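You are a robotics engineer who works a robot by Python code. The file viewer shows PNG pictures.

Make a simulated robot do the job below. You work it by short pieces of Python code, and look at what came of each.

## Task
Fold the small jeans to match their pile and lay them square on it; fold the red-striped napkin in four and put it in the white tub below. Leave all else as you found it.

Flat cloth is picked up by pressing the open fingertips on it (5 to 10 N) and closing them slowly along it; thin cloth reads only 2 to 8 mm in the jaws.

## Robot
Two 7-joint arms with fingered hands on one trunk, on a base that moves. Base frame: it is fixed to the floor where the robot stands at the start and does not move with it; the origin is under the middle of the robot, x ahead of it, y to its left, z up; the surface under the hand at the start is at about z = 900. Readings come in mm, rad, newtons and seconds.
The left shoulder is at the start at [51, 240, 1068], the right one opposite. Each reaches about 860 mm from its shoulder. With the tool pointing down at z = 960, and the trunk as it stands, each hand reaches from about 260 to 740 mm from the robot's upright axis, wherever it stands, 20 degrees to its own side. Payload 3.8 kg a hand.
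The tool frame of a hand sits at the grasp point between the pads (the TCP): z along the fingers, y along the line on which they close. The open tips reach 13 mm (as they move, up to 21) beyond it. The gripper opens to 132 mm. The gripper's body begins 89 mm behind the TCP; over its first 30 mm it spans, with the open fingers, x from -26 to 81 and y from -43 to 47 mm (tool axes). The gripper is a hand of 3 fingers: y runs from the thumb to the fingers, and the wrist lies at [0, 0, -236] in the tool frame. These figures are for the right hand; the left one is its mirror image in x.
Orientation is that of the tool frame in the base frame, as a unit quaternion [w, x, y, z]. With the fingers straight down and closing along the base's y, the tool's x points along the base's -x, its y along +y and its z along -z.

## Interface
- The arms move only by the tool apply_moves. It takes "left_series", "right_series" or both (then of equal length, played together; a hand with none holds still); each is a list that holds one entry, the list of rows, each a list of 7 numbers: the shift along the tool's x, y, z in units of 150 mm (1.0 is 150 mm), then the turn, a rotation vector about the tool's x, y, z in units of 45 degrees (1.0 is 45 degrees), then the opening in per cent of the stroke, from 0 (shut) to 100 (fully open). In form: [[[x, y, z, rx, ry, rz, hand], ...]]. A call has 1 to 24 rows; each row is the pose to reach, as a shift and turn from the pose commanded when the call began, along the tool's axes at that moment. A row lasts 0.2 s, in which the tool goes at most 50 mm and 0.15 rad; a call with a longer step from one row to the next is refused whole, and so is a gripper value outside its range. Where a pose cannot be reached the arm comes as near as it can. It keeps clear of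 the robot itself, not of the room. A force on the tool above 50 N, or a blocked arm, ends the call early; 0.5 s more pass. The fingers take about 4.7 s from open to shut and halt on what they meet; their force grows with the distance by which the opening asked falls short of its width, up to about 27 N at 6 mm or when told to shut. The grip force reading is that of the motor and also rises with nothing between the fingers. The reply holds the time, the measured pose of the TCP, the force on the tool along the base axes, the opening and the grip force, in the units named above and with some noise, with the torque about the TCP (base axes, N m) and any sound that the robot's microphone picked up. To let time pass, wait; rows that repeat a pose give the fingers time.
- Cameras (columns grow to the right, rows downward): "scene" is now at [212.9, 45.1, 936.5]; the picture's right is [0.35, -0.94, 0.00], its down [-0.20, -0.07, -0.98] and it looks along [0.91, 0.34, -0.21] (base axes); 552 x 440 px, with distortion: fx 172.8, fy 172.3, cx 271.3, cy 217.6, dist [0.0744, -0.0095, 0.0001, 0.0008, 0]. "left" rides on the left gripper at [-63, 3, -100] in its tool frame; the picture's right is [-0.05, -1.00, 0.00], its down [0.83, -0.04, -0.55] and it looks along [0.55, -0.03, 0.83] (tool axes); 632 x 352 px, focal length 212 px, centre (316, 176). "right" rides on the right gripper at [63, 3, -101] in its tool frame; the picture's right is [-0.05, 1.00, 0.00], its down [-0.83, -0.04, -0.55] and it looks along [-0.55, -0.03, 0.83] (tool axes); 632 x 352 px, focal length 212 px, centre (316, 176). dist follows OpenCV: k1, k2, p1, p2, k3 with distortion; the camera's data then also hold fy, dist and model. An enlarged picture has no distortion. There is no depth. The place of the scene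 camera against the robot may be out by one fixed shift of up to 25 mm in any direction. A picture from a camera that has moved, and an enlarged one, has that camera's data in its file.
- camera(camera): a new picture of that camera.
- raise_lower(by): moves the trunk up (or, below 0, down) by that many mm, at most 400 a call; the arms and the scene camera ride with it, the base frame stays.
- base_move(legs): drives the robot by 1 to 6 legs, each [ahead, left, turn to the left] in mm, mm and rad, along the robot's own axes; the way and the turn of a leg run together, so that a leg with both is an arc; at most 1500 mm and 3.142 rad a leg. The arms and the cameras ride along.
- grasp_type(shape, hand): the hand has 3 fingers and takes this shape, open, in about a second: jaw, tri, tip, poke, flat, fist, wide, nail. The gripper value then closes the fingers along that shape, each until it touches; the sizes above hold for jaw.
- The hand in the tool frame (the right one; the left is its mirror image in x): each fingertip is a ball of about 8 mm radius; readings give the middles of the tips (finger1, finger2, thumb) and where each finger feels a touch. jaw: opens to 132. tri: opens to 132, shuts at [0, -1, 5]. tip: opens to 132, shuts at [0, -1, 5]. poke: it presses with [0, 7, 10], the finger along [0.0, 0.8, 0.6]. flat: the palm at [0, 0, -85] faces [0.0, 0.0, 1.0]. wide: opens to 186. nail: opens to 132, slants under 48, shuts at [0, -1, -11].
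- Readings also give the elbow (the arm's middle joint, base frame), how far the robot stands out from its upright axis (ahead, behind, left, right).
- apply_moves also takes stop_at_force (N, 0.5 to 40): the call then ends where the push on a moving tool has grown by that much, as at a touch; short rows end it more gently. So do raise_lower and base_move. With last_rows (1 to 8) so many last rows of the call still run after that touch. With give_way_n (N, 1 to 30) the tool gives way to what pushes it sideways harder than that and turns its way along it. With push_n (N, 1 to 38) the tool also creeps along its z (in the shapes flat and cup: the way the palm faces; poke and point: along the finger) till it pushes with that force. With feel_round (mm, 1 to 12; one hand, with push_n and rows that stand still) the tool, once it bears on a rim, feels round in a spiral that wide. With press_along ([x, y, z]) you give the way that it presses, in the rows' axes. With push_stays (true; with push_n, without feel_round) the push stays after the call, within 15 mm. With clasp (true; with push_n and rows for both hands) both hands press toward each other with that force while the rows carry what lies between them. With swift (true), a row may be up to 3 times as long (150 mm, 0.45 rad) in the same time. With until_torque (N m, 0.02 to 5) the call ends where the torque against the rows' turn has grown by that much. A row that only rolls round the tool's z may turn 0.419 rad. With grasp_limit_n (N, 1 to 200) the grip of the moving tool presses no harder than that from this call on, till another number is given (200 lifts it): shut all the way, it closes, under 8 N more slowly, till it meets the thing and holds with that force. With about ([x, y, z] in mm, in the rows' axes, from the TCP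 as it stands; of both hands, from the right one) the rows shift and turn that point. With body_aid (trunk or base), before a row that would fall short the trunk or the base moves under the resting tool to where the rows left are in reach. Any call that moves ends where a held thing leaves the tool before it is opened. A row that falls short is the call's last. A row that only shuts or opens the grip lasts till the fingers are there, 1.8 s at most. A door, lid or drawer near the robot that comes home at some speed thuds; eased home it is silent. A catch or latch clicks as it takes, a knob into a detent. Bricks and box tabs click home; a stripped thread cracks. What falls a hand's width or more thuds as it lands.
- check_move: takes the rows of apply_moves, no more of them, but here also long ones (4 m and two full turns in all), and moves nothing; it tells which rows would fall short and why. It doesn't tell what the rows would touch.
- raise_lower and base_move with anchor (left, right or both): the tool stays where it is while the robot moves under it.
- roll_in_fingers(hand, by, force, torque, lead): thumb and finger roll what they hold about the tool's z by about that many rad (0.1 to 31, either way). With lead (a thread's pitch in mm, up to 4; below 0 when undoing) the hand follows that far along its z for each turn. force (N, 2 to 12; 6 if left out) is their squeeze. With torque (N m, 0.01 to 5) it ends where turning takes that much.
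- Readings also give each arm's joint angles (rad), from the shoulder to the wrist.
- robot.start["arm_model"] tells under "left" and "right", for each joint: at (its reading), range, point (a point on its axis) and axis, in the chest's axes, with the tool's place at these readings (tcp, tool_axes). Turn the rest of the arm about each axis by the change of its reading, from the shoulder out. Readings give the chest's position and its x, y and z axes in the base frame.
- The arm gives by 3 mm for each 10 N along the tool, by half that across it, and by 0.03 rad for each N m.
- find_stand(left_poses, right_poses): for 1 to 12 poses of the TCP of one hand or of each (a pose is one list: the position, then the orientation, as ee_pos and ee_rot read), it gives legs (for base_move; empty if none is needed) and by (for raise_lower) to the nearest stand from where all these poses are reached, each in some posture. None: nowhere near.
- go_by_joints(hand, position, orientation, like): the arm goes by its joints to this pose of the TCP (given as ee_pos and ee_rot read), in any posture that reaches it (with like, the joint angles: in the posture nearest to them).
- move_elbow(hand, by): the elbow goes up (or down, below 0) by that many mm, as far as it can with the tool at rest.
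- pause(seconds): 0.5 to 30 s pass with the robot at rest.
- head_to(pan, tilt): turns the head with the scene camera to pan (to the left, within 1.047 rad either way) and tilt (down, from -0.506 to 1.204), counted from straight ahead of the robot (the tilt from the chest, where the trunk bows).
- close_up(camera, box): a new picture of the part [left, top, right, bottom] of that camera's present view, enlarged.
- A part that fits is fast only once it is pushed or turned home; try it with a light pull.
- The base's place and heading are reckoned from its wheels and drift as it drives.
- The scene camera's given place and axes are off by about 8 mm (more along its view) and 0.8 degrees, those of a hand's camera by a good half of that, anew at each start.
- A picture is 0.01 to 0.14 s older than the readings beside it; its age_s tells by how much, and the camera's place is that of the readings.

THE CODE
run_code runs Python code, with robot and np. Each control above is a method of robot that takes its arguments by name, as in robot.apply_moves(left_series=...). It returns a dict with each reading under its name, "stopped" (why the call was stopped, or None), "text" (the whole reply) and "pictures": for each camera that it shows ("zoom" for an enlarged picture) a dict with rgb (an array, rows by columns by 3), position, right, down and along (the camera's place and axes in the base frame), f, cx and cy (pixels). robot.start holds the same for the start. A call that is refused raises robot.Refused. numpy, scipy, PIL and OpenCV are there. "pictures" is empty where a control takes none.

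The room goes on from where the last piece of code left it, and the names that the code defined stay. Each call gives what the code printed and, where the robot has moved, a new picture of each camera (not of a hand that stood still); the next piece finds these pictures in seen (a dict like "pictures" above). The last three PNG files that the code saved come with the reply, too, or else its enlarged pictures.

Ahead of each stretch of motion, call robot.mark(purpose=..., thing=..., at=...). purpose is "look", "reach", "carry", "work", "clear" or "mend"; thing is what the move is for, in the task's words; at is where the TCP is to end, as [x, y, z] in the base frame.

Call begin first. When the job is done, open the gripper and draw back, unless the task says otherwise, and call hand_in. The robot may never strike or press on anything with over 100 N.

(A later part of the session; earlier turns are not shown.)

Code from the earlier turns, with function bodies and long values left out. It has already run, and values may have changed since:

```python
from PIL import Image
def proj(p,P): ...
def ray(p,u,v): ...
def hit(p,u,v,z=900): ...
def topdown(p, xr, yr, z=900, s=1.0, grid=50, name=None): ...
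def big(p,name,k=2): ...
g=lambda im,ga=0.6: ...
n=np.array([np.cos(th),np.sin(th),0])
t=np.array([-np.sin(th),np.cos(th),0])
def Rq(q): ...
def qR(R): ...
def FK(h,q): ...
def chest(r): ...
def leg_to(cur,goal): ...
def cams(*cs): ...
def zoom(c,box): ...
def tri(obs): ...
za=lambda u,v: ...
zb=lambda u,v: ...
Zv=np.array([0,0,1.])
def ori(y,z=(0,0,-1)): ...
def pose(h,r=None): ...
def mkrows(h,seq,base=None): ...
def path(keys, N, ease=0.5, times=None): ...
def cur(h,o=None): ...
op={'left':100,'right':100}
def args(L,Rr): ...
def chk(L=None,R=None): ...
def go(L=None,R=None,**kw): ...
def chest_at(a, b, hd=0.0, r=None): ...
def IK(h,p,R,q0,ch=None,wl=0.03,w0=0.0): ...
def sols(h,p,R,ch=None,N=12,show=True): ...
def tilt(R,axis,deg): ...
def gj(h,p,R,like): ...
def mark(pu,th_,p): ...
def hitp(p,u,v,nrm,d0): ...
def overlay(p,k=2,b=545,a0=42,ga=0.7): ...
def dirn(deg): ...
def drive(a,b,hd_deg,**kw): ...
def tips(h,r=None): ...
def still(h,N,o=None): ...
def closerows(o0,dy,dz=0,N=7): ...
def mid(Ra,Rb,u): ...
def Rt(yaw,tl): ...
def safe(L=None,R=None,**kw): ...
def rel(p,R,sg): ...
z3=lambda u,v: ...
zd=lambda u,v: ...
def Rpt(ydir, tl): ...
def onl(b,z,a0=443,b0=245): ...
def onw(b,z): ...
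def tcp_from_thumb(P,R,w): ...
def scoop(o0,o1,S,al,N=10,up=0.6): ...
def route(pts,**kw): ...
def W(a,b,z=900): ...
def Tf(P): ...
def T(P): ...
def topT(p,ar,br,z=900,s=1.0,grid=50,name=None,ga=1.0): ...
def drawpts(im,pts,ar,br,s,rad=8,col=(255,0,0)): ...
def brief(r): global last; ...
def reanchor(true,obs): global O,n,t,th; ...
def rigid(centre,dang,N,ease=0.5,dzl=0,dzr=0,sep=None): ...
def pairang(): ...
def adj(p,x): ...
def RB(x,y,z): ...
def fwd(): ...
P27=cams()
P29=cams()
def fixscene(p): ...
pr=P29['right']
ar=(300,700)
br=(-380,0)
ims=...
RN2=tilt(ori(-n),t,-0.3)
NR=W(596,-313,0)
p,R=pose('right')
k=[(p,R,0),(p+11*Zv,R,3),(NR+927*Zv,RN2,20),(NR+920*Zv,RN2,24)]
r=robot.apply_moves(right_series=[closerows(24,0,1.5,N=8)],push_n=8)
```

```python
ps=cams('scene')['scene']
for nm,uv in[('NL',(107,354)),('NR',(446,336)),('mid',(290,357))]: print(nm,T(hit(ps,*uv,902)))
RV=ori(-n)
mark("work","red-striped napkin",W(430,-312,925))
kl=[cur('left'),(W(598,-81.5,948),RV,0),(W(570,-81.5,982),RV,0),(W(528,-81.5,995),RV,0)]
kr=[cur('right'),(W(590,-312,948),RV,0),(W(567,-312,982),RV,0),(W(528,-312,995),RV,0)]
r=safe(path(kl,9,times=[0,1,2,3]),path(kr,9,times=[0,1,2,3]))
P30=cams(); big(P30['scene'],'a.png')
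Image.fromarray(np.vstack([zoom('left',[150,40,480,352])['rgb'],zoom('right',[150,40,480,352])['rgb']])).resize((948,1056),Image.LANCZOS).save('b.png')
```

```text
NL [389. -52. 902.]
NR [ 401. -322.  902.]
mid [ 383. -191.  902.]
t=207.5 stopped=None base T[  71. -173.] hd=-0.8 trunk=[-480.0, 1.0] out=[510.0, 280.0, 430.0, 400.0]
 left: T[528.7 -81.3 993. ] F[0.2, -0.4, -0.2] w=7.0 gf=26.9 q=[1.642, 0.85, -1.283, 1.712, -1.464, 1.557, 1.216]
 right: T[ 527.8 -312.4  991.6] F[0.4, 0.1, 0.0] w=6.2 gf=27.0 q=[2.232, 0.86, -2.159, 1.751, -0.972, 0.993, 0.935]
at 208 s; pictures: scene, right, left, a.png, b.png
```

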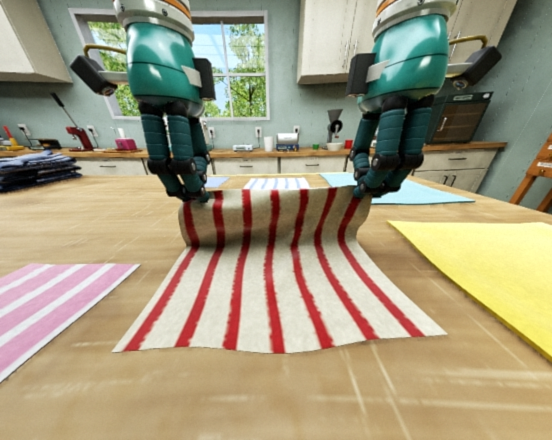

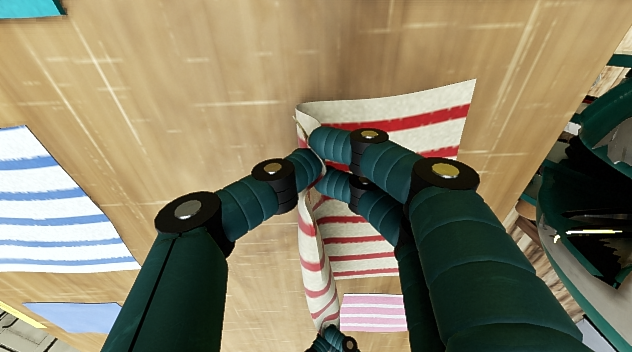

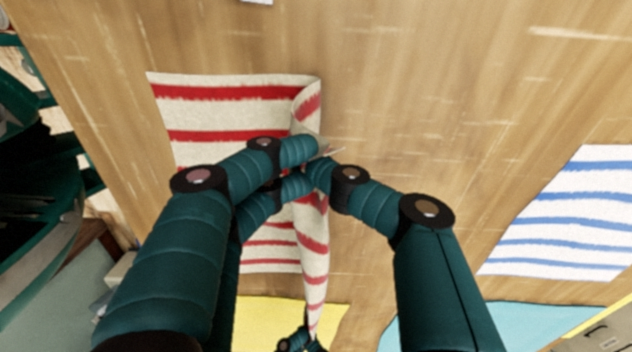

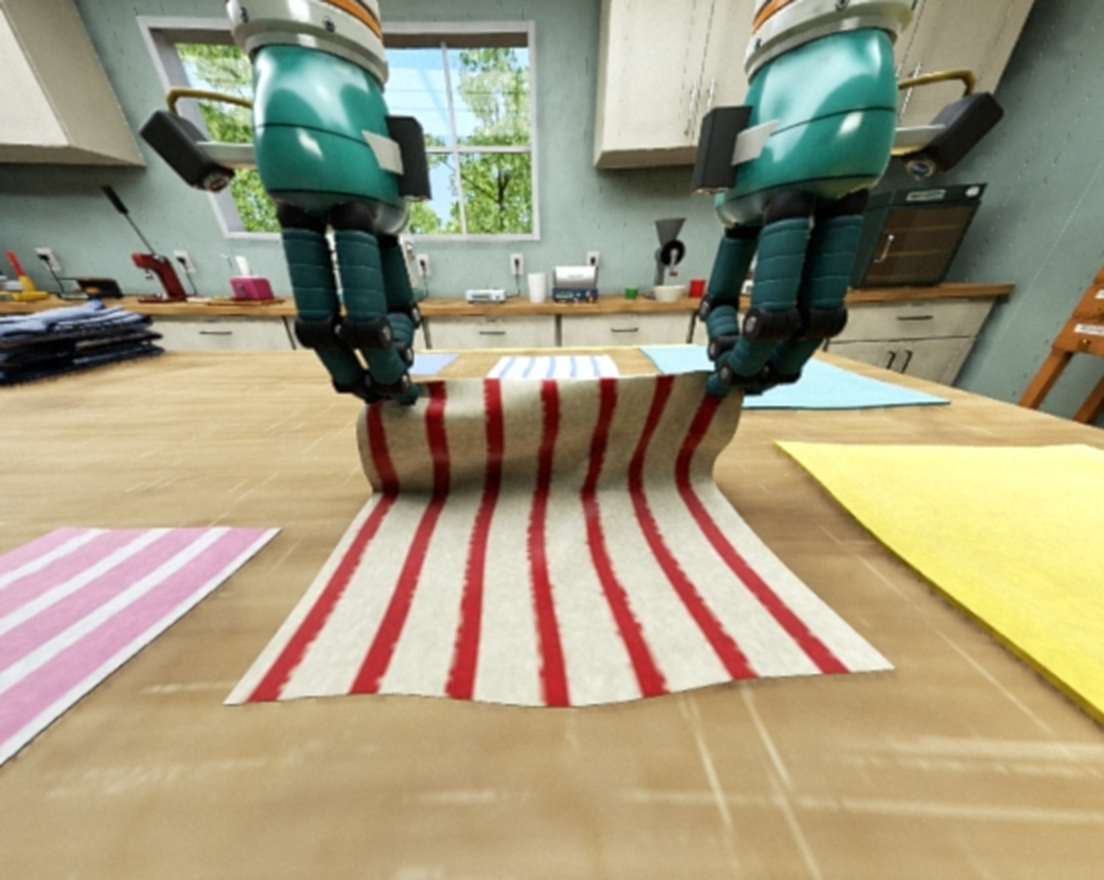

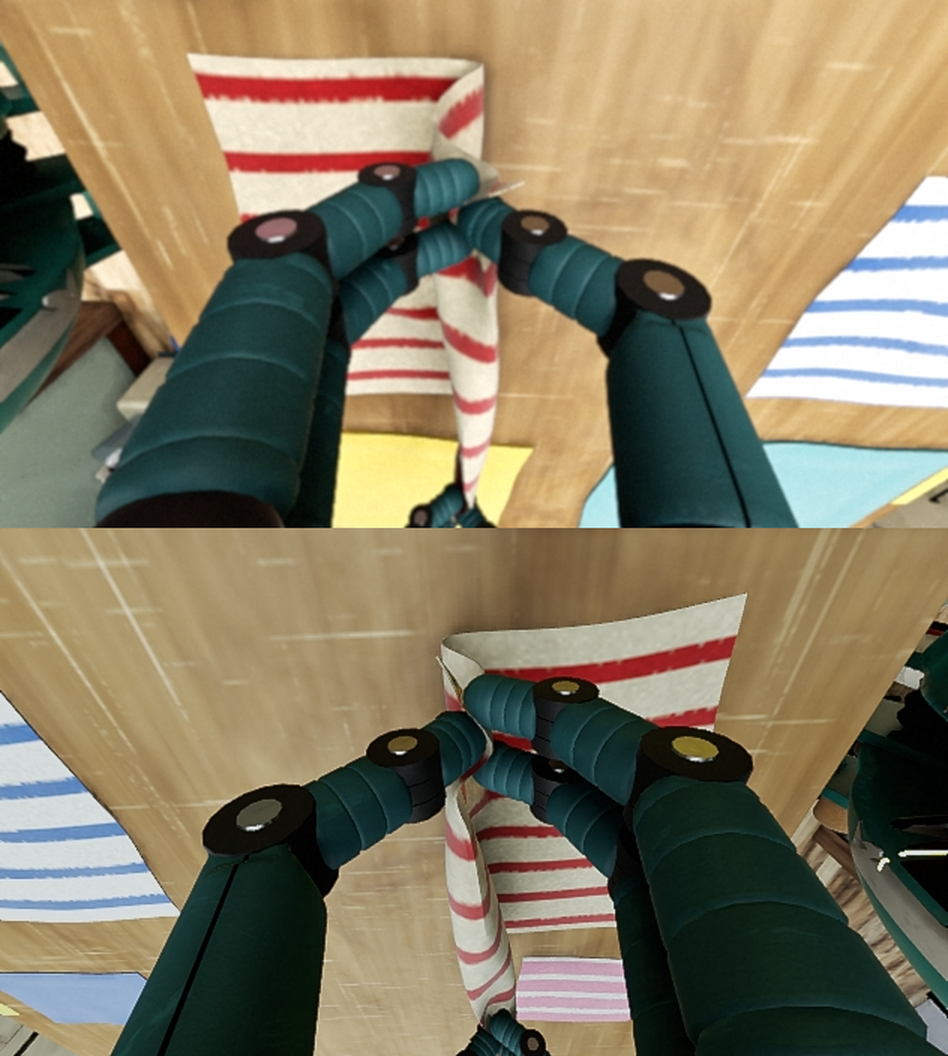

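```python
ar=(340,600)
ims=[topT(P30['left'],ar,(-200,-10),z=902,s=3,grid=20),topT(P30['right'],ar,(-380,-190),z=902,s=3,grid=20)]
Image.fromarray(np.hstack(ims)).save('a.png')
big(zoom('scene',[160,160,400,280]),'b.png')
Image.fromarray(np.vstack([zoom('left',[260,60,380,230])['rgb'],zoom('right',[260,90,380,260])['rgb']])).resize((948,1056),Image.LANCZOS).save('c.png')
```

```text
at 208 s; pictures: a.png, b.png, c.png
```

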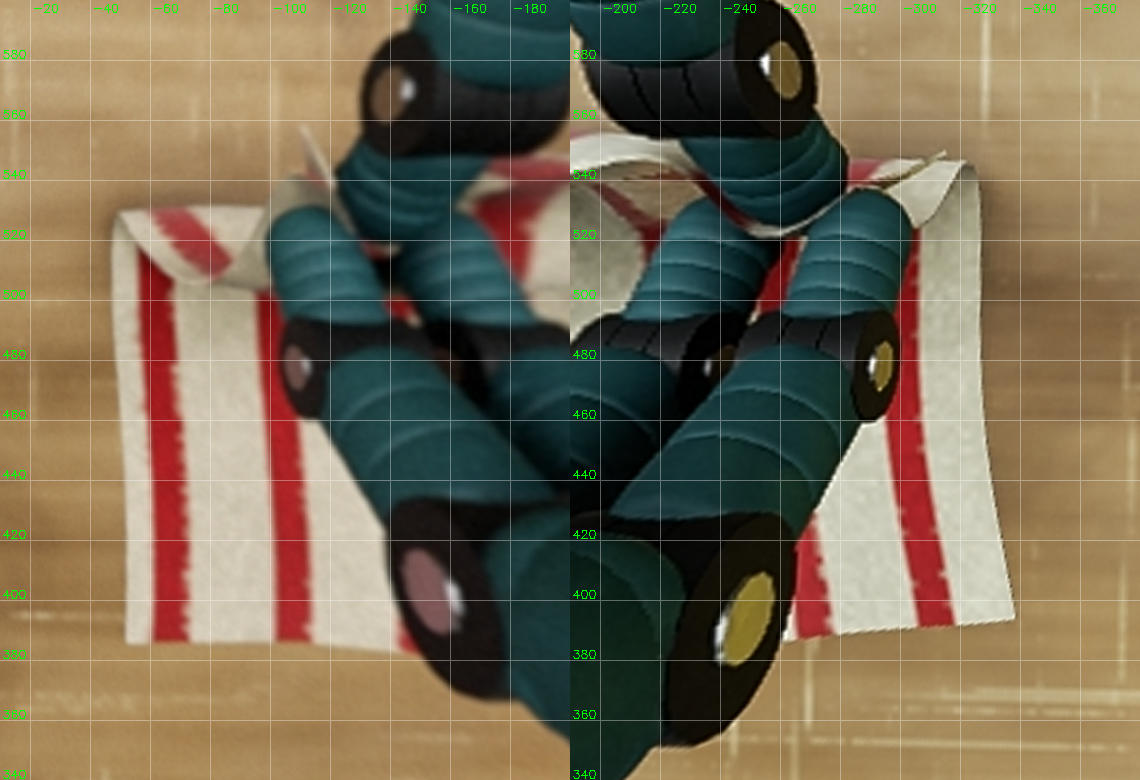

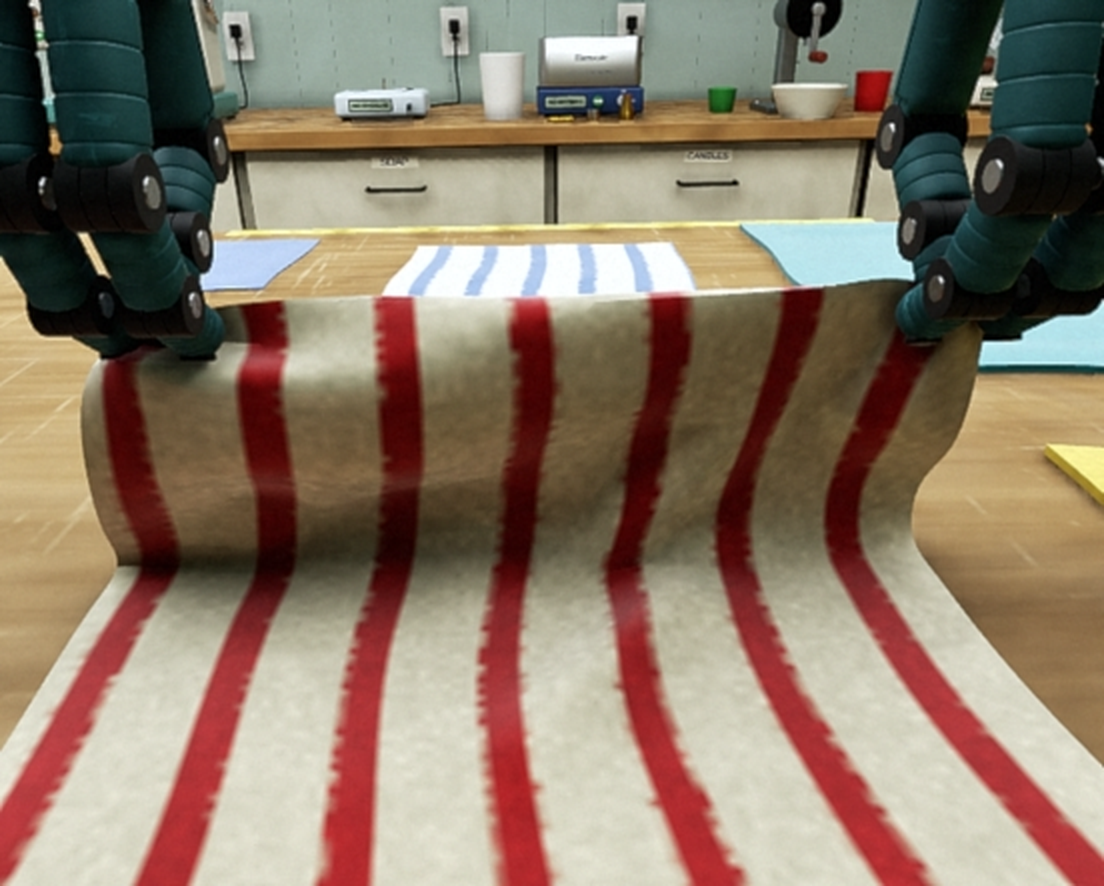

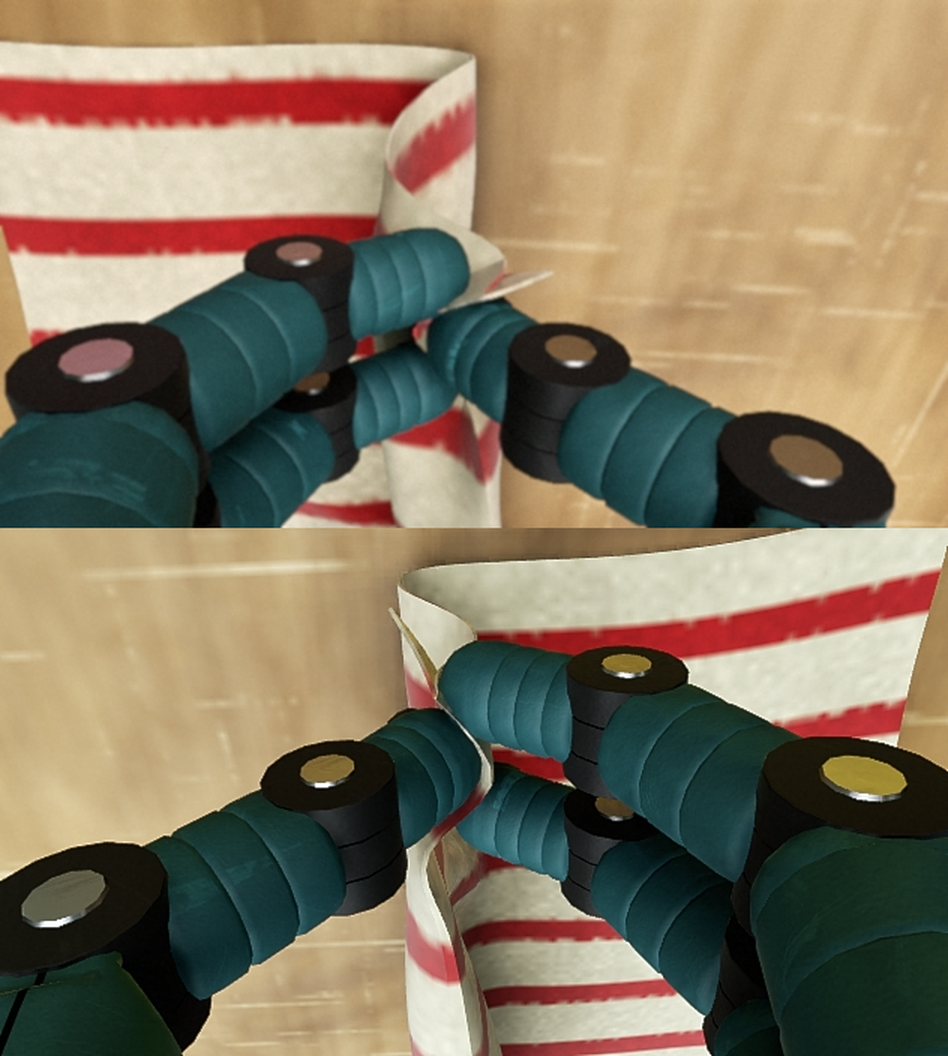

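```python
kl=[cur('left'),(W(487,-81,982),RV,0),(W(452,-80.5,955),RV,0),(W(437,-80,922),RV,0)]
kr=[cur('right'),(W(490,-313,982),RV,0),(W(457,-314,955),RV,0),(W(443,-314.5,921),RV,0)]
L=path(kl,9,times=[0,1,2,3]);R_=path(kr,9,times=[0,1,2,3])
RB8=tilt(RV,t,9)
def sweep(s):
    p=s[-1][0]; return path([(p,RV,3),(p-11*n,tilt(RV,t,3),22),(p-66*n+1*Zv,RB8,22),(p-80*n+30*Zv,RB8,24)],15,ease=0,times=[0,5,12,15])
res=robot.check_move(**args(L+sweep(L),R_+sweep(R_))); print(res['text'])
if 'every row' in res['text']:
    r=go(L,R_)
    P31=cams(); big(P31['scene'],'a.png')
    ar=(340,600)
    ims=[topT(P31['left'],ar,(-200,-10),z=903,s=3,grid=20),topT(P31['right'],ar,(-380,-190),z=903,s=3,grid=20)]
    Image.fromarray(np.hstack(ims)).save('b.png')
```

```text
every row is in reach
left fingertips at the last pose, as now bent (base frame): [[321.0, 89.0, 950.0], [331.0, 67.0, 950.0], [335.0, 82.0, 952.0]]
right fingertips at the last pose, as now bent (base frame): [[438.0, -144.0, 949.0], [427.0, -122.0, 949.0], [443.0, -128.0, 949.0]]
t=209.8 stopped=None base T[  71. -173.] hd=-0.8 trunk=[-480.0, 1.0] out=[420.0, 280.0, 450.0, 410.0]
 left: T[436.6 -79.4 921.9] F[1.2, -2.1, 0.7] w=7.0 gf=26.7 q=[1.513, 0.894, -1.353, 2.075, -1.621, 1.452, 1.499]
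 right: T[ 442.2 -314.1  921.7] F[-1.1, 1.5, 2.4] w=6.2 gf=27.3 q=[2.19, 0.867, -2.229, 2.089, -1.265, 0.768, 1.297]
at 210 s; pictures: scene, right, left, a.png, b.png
```

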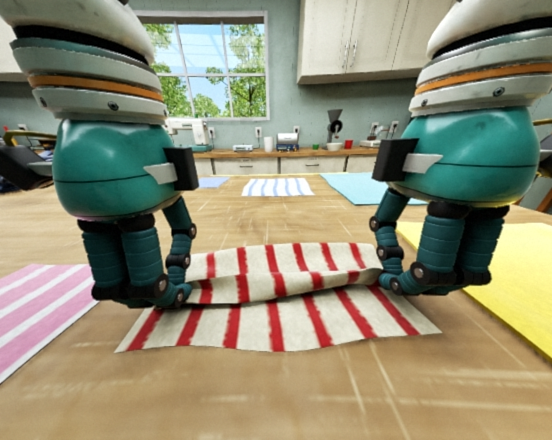

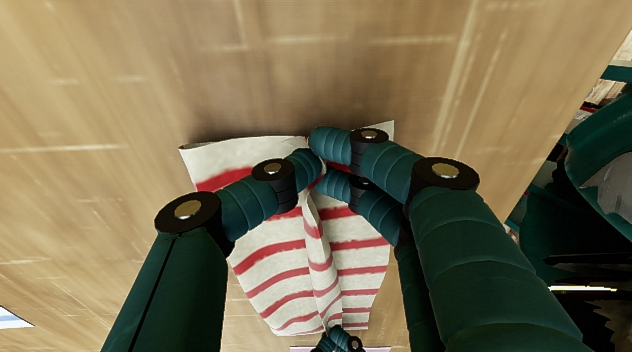

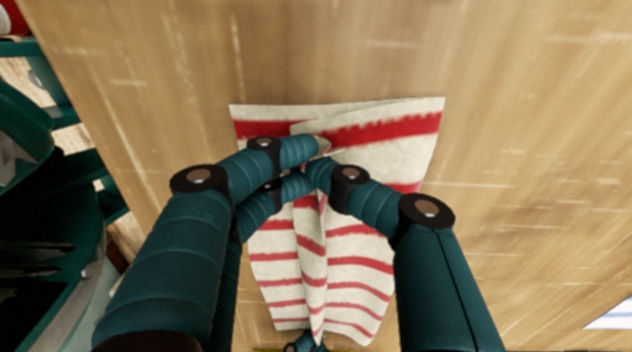

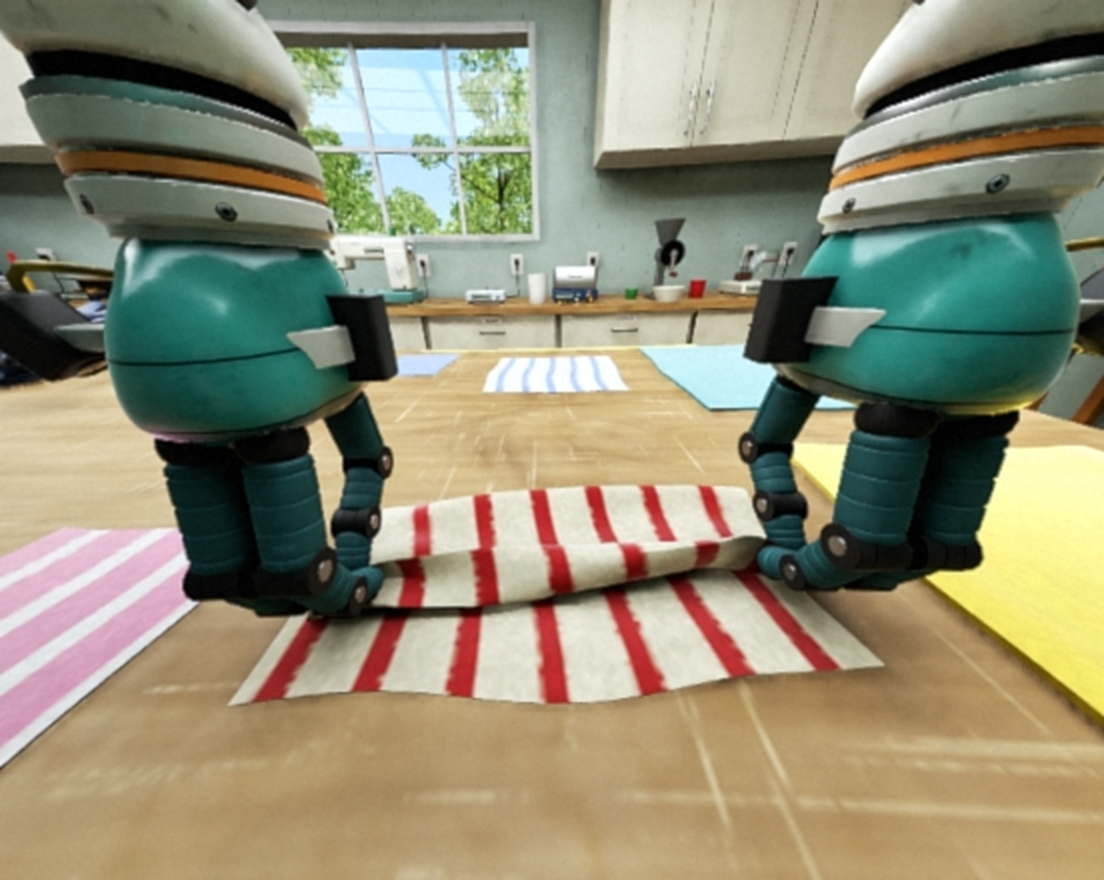

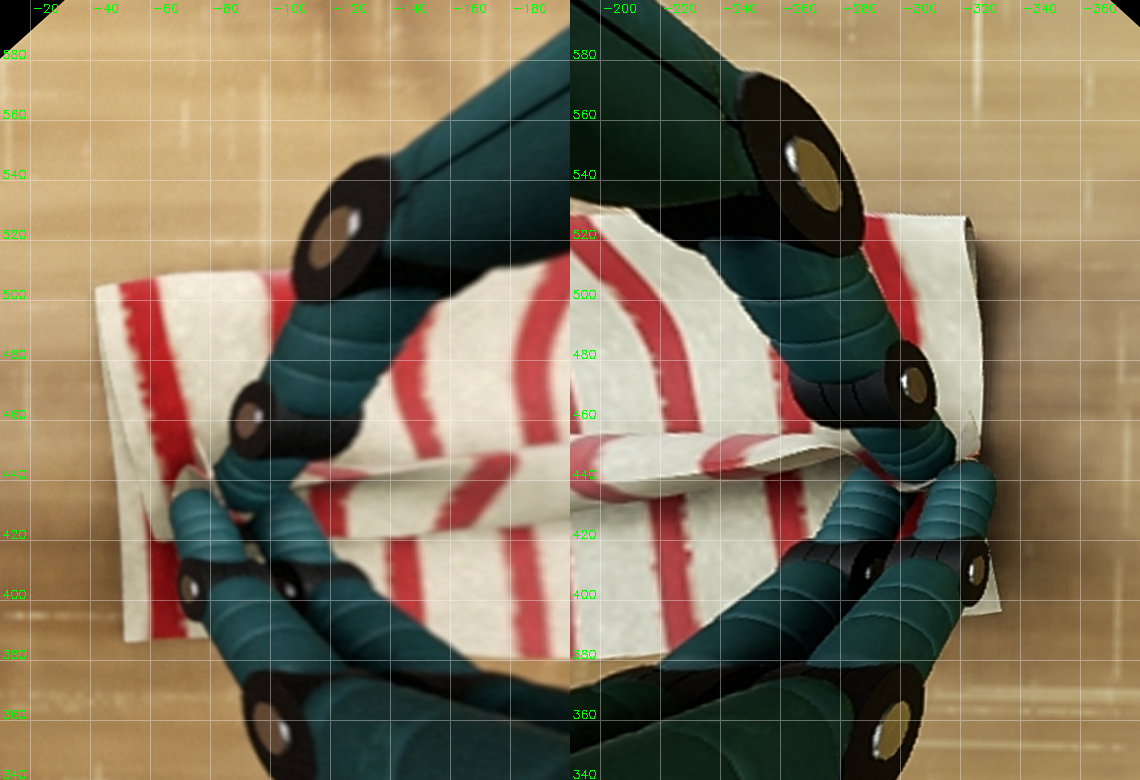

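```python
RF=tilt(RV,t,-16)
mark("mend","red-striped napkin",W(468,-313,926))
kl=[cur('left'),(W(468,-80,958),tilt(RV,t,-8),0),(W(512,-80,976),RF,0)]
kr=[cur('right'),(W(468,-313,958),tilt(RV,t,-8),0),(W(508,-312.5,976),RF,0)]
r=safe(path(kl,7),path(kr,7))
def napmap(P,name='b.png'):
    ar=(340,600)
    ims=[topT(P['left'],ar,(-200,-10),z=904,s=3,grid=20),topT(P['right'],ar,(-380,-190),z=904,s=3,grid=20)]
    Image.fromarray(np.hstack(ims)).save(name)
P32=cams(); napmap(P32)
```

```text
t=211.6 stopped=None base T[  71. -173.] hd=-0.8 trunk=[-480.0, 1.0] out=[480.0, 280.0, 450.0, 420.0]
 left: T[512.8 -79.  976.1] F[0.4, -1.1, 0.0] w=7.0 gf=27.2 q=[1.606, 0.927, -1.319, 2.047, -1.782, 1.459, 1.494]
 right: T[ 509.  -313.1  975. ] F[-0.4, 0.7, -0.2] w=6.2 gf=27.2 q=[2.286, 0.92, -2.206, 2.094, -1.522, 0.78, 1.478]
at 212 s; pictures: scene, right, left, b.png
```

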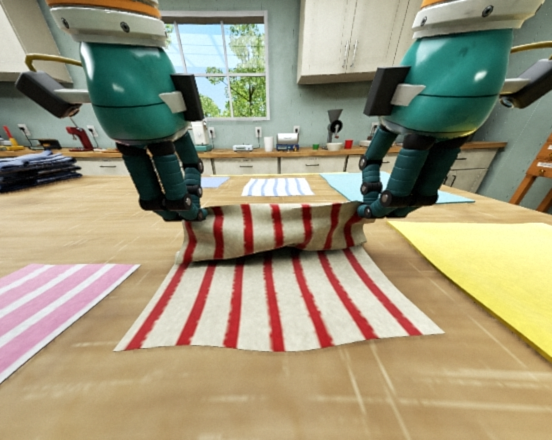

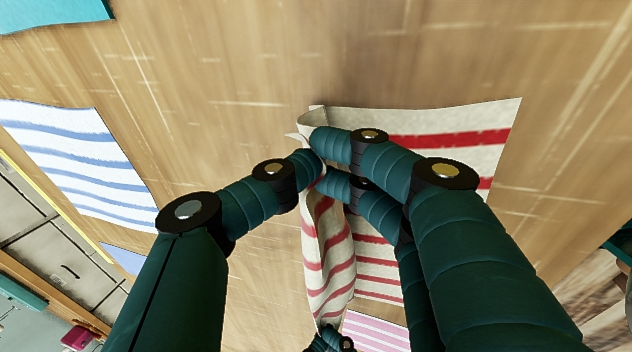

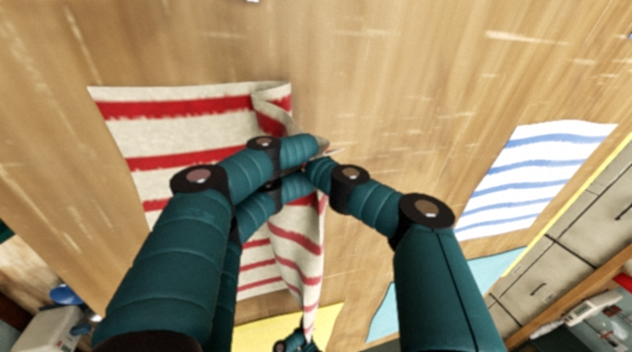

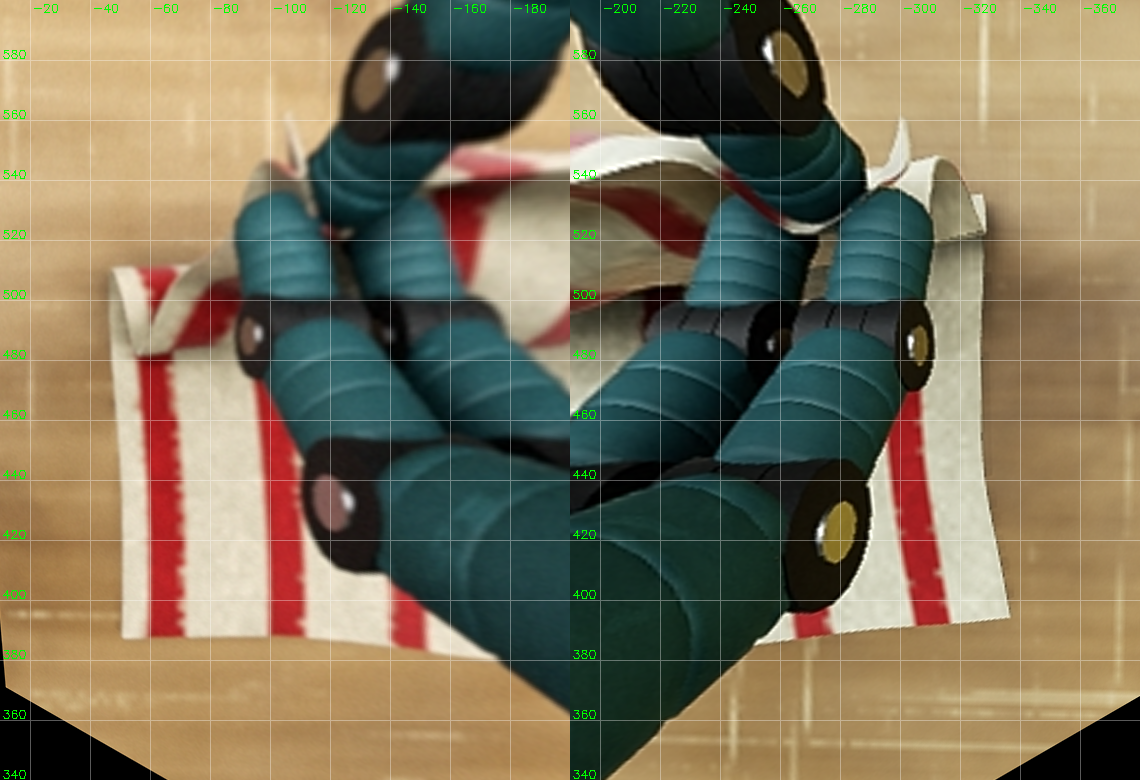

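```python
RF2=tilt(RV,t,-24)
kl=[cur('left'),(W(545,-80,1000),RF,0)]; kr=[cur('right'),(W(542,-312.5,993),RF,0)]
L1=path(kl,4);R1=path(kr,4)
kl=[L1[-1],(W(505,-80,984),tilt(RV,t,-19),0),(W(477,-80,958),tilt(RV,t,-22),0),(W(466,-80,927),RF2,0)]
kr=[R1[-1],(W(505,-313,981),tilt(RV,t,-19),0),(W(477,-313,957),tilt(RV,t,-22),0),(W(465,-313,926),RF2,0)]
L=L1+path(kl,10,times=[0,1,2,3]);R_=R1+path(kr,10,times=[0,1,2,3])
mark("work","red-striped napkin",W(465,-313,926))
r=safe(L,R_)
P33=cams(); napmap(P33); big(P33['scene'],'a.png')
```

```text
t=214.9 stopped=None base T[  71. -173.] hd=-0.8 trunk=[-480.0, 1.0] out=[430.0, 280.0, 460.0, 420.0]
 left: T[465.2 -80.7 927.4] F[-0.1, -0.4, 2.7] w=7.0 gf=26.9 q=[1.532, 0.904, -1.445, 2.306, -2.114, 1.468, 1.791]
 right: T[ 464.1 -312.7  926.5] F[-0.2, 0.1, 0.2] w=5.9 gf=27.0 q=[2.162, 0.885, -2.199, 2.344, -2.105, 0.883, 2.053]
at 215 s; pictures: scene, right, left, b.png, a.png
```

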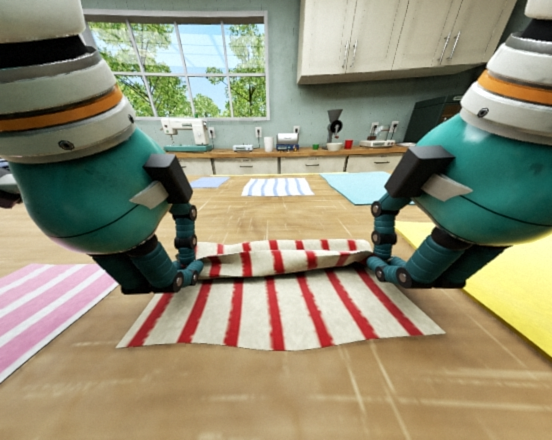

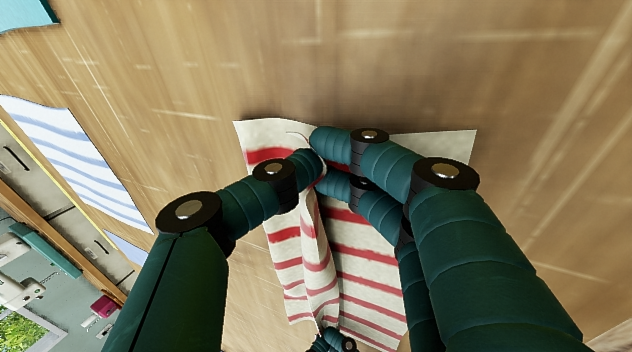

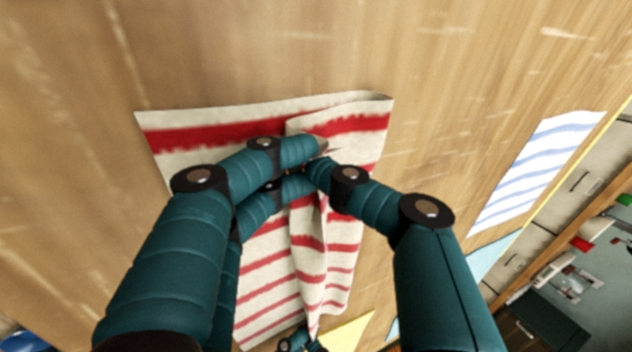

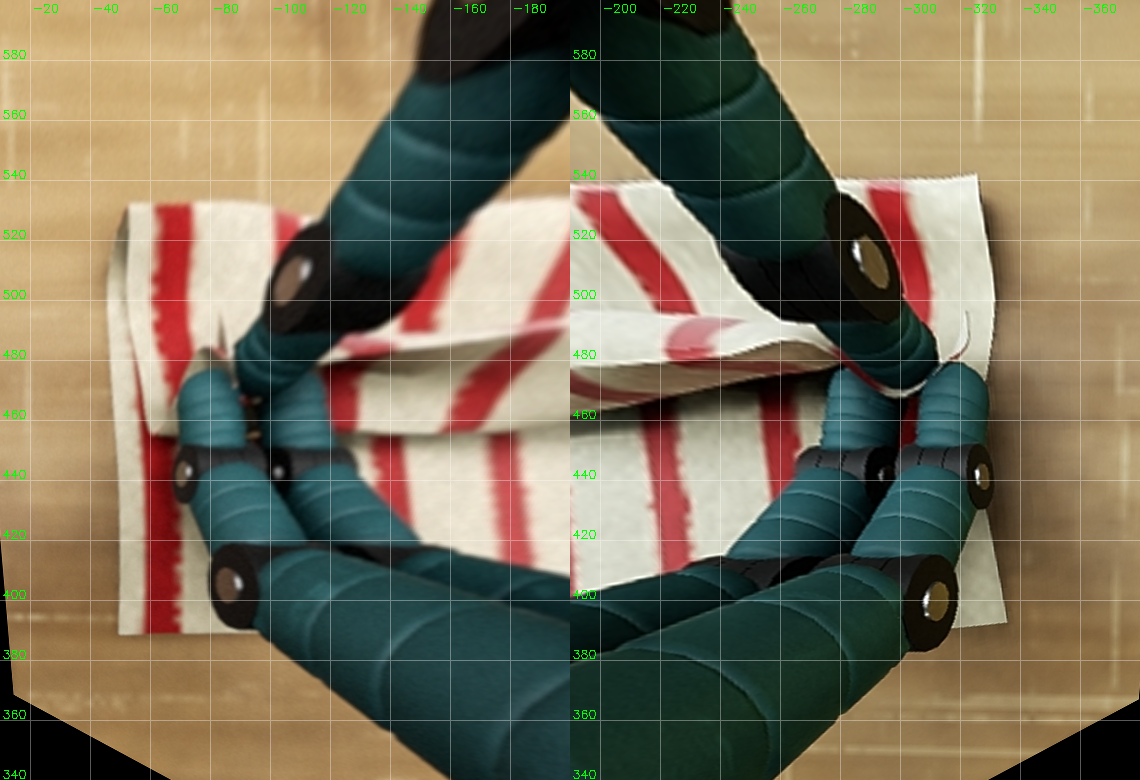

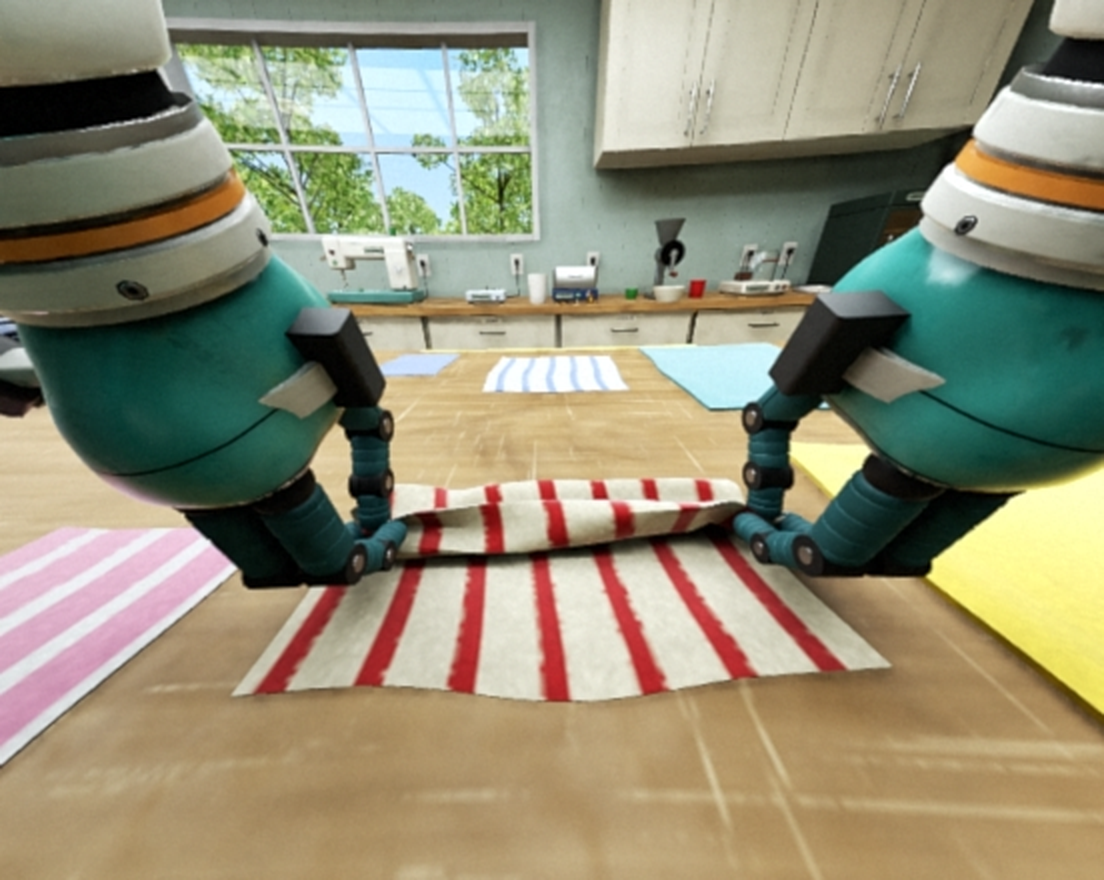

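```python
def sweep2(p):
    b=Tf(p)[1]
    return path([(p,RF2,3),(p-9*n+2*Zv,tilt(RV,t,-12),22),(W(425,b,925),tilt(RV,t,2),22),(W(372,b,925),RB8,22),(W(362,b,960),RB8,24)],18,ease=0,times=[0,5,9,15,18])
L=sweep2(pose('left')[0]); R_=sweep2(pose('right')[0])
mark("clear","red-striped napkin",R_[-1][0])
r=safe(L,R_)
P34=cams(); napmap(P34); big(P34['scene'],'a.png')
```

```text
t=218.9 stopped=None base T[  71. -173.] hd=-0.8 trunk=[-480.0, 1.0] out=[380.0, 280.0, 460.0, 440.0]
 left: T[362.1 -80.6 958.9] F[-0.1, 0.2, -0.1] w=30.4 gf=0.0 q=[1.543, 0.923, -1.285, 2.218, -1.405, 1.497, 1.614]
 right: T[ 362.5 -313.   958.7] F[0.4, -0.3, 0.1] w=30.4 gf=0.0 q=[2.204, 0.984, -2.098, 2.26, -1.138, 0.923, 1.326]
at 219 s; pictures: scene, right, left, b.png, a.png
```

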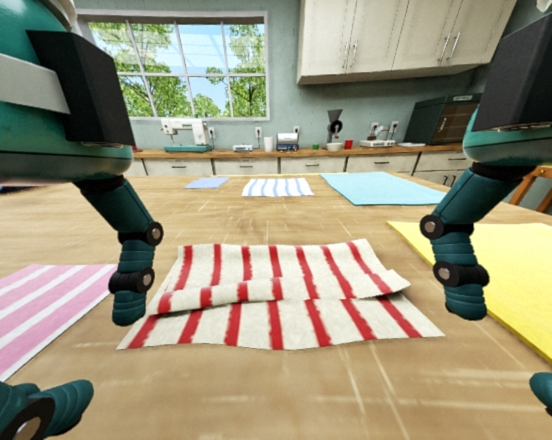

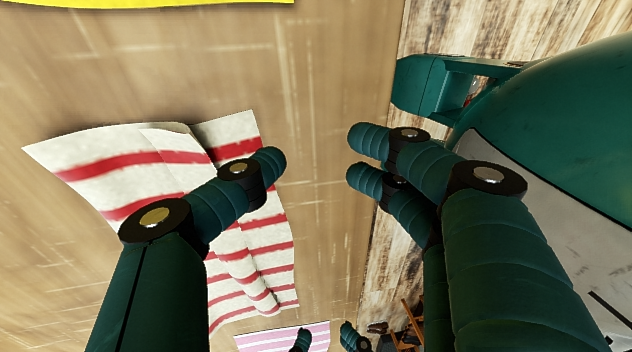

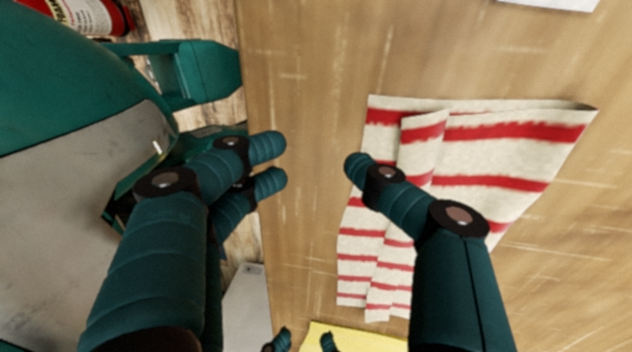

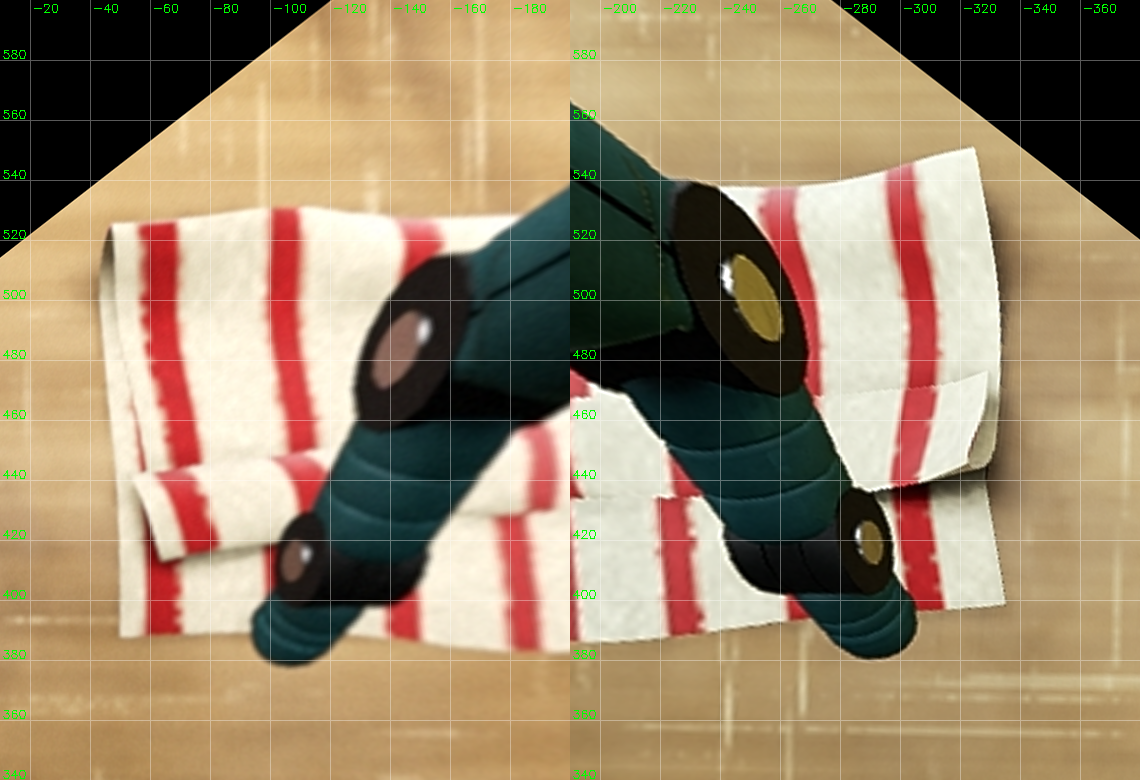

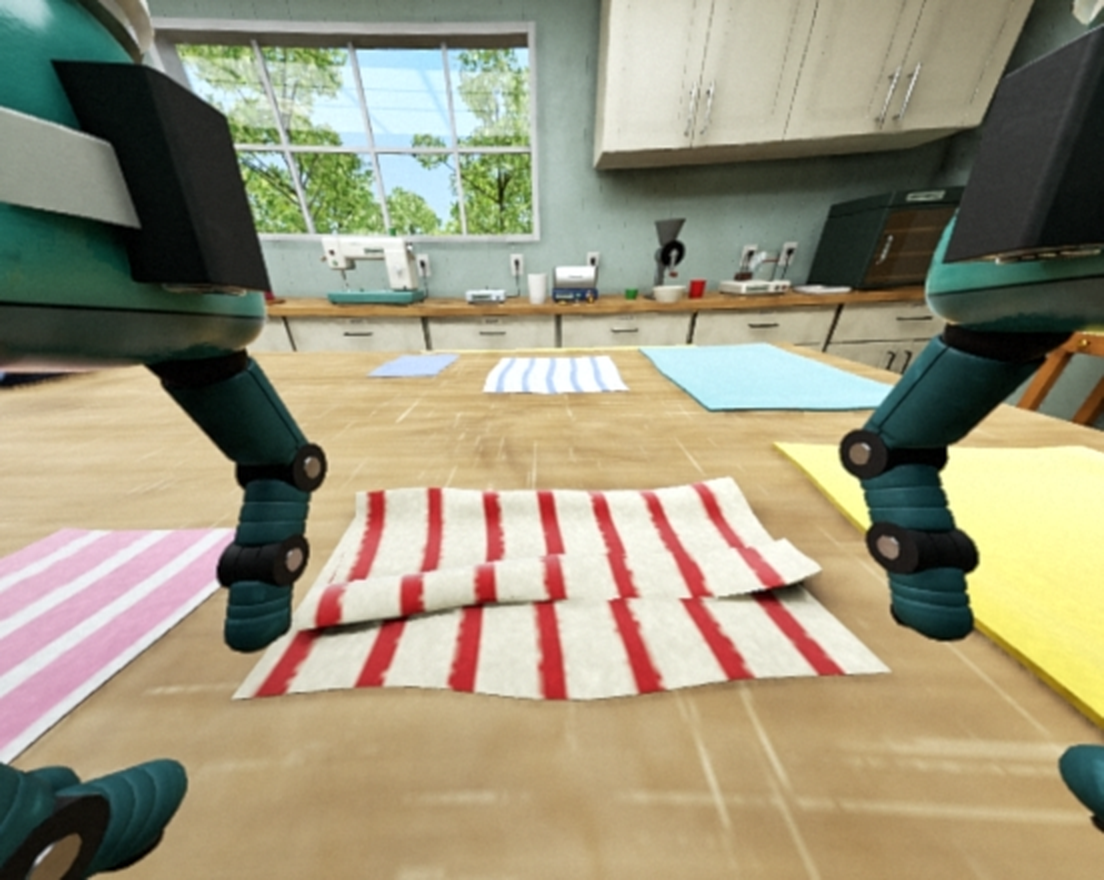

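```python
RM=tilt(ori(-dirn(5)),t,0.5); d5=dirn(5)
ML=W(441,-110,0)+19.5*d5; MR=W(460,-277,0)+19.5*d5
mark("mend","red-striped napkin",MR+916*Zv)
r=safe(path([cur('left'),(ML+962*Zv-35*n,RM,19),(ML+934*Zv,RM,17)],8),path([cur('right'),(MR+962*Zv-35*n,RM,19),(MR+934*Zv,RM,17)],8))
P35=cams()
ar=(340,600)
a=drawpts(topT(P35['left'],ar,(-200,-10),z=906,s=3,grid=20),tips('left'),ar,(-200,-10),3,col=(0,0,255))
b=drawpts(topT(P35['right'],ar,(-380,-190),z=906,s=3,grid=20),tips('right'),ar,(-380,-190),3,col=(0,0,255))
Image.fromarray(np.hstack([a,b])).save('a.png')
```

```text
t=221.0 stopped=None base T[  71. -173.] hd=-0.8 trunk=[-480.0, 1.0] out=[470.0, 280.0, 420.0, 390.0]
 left: T[ 460.9 -108.   933.3] F[0.0, 0.1, -0.1] w=22.2 gf=0.1 q=[1.567, 0.805, -1.353, 1.932, -1.566, 1.461, 1.548]
 right: T[ 479.8 -275.2  934.5] F[0.0, -0.5, 0.1] w=21.4 gf=0.1 q=[2.101, 0.798, -2.058, 1.895, -1.187, 0.923, 1.145]
at 221 s; pictures: scene, right, left, a.png
```

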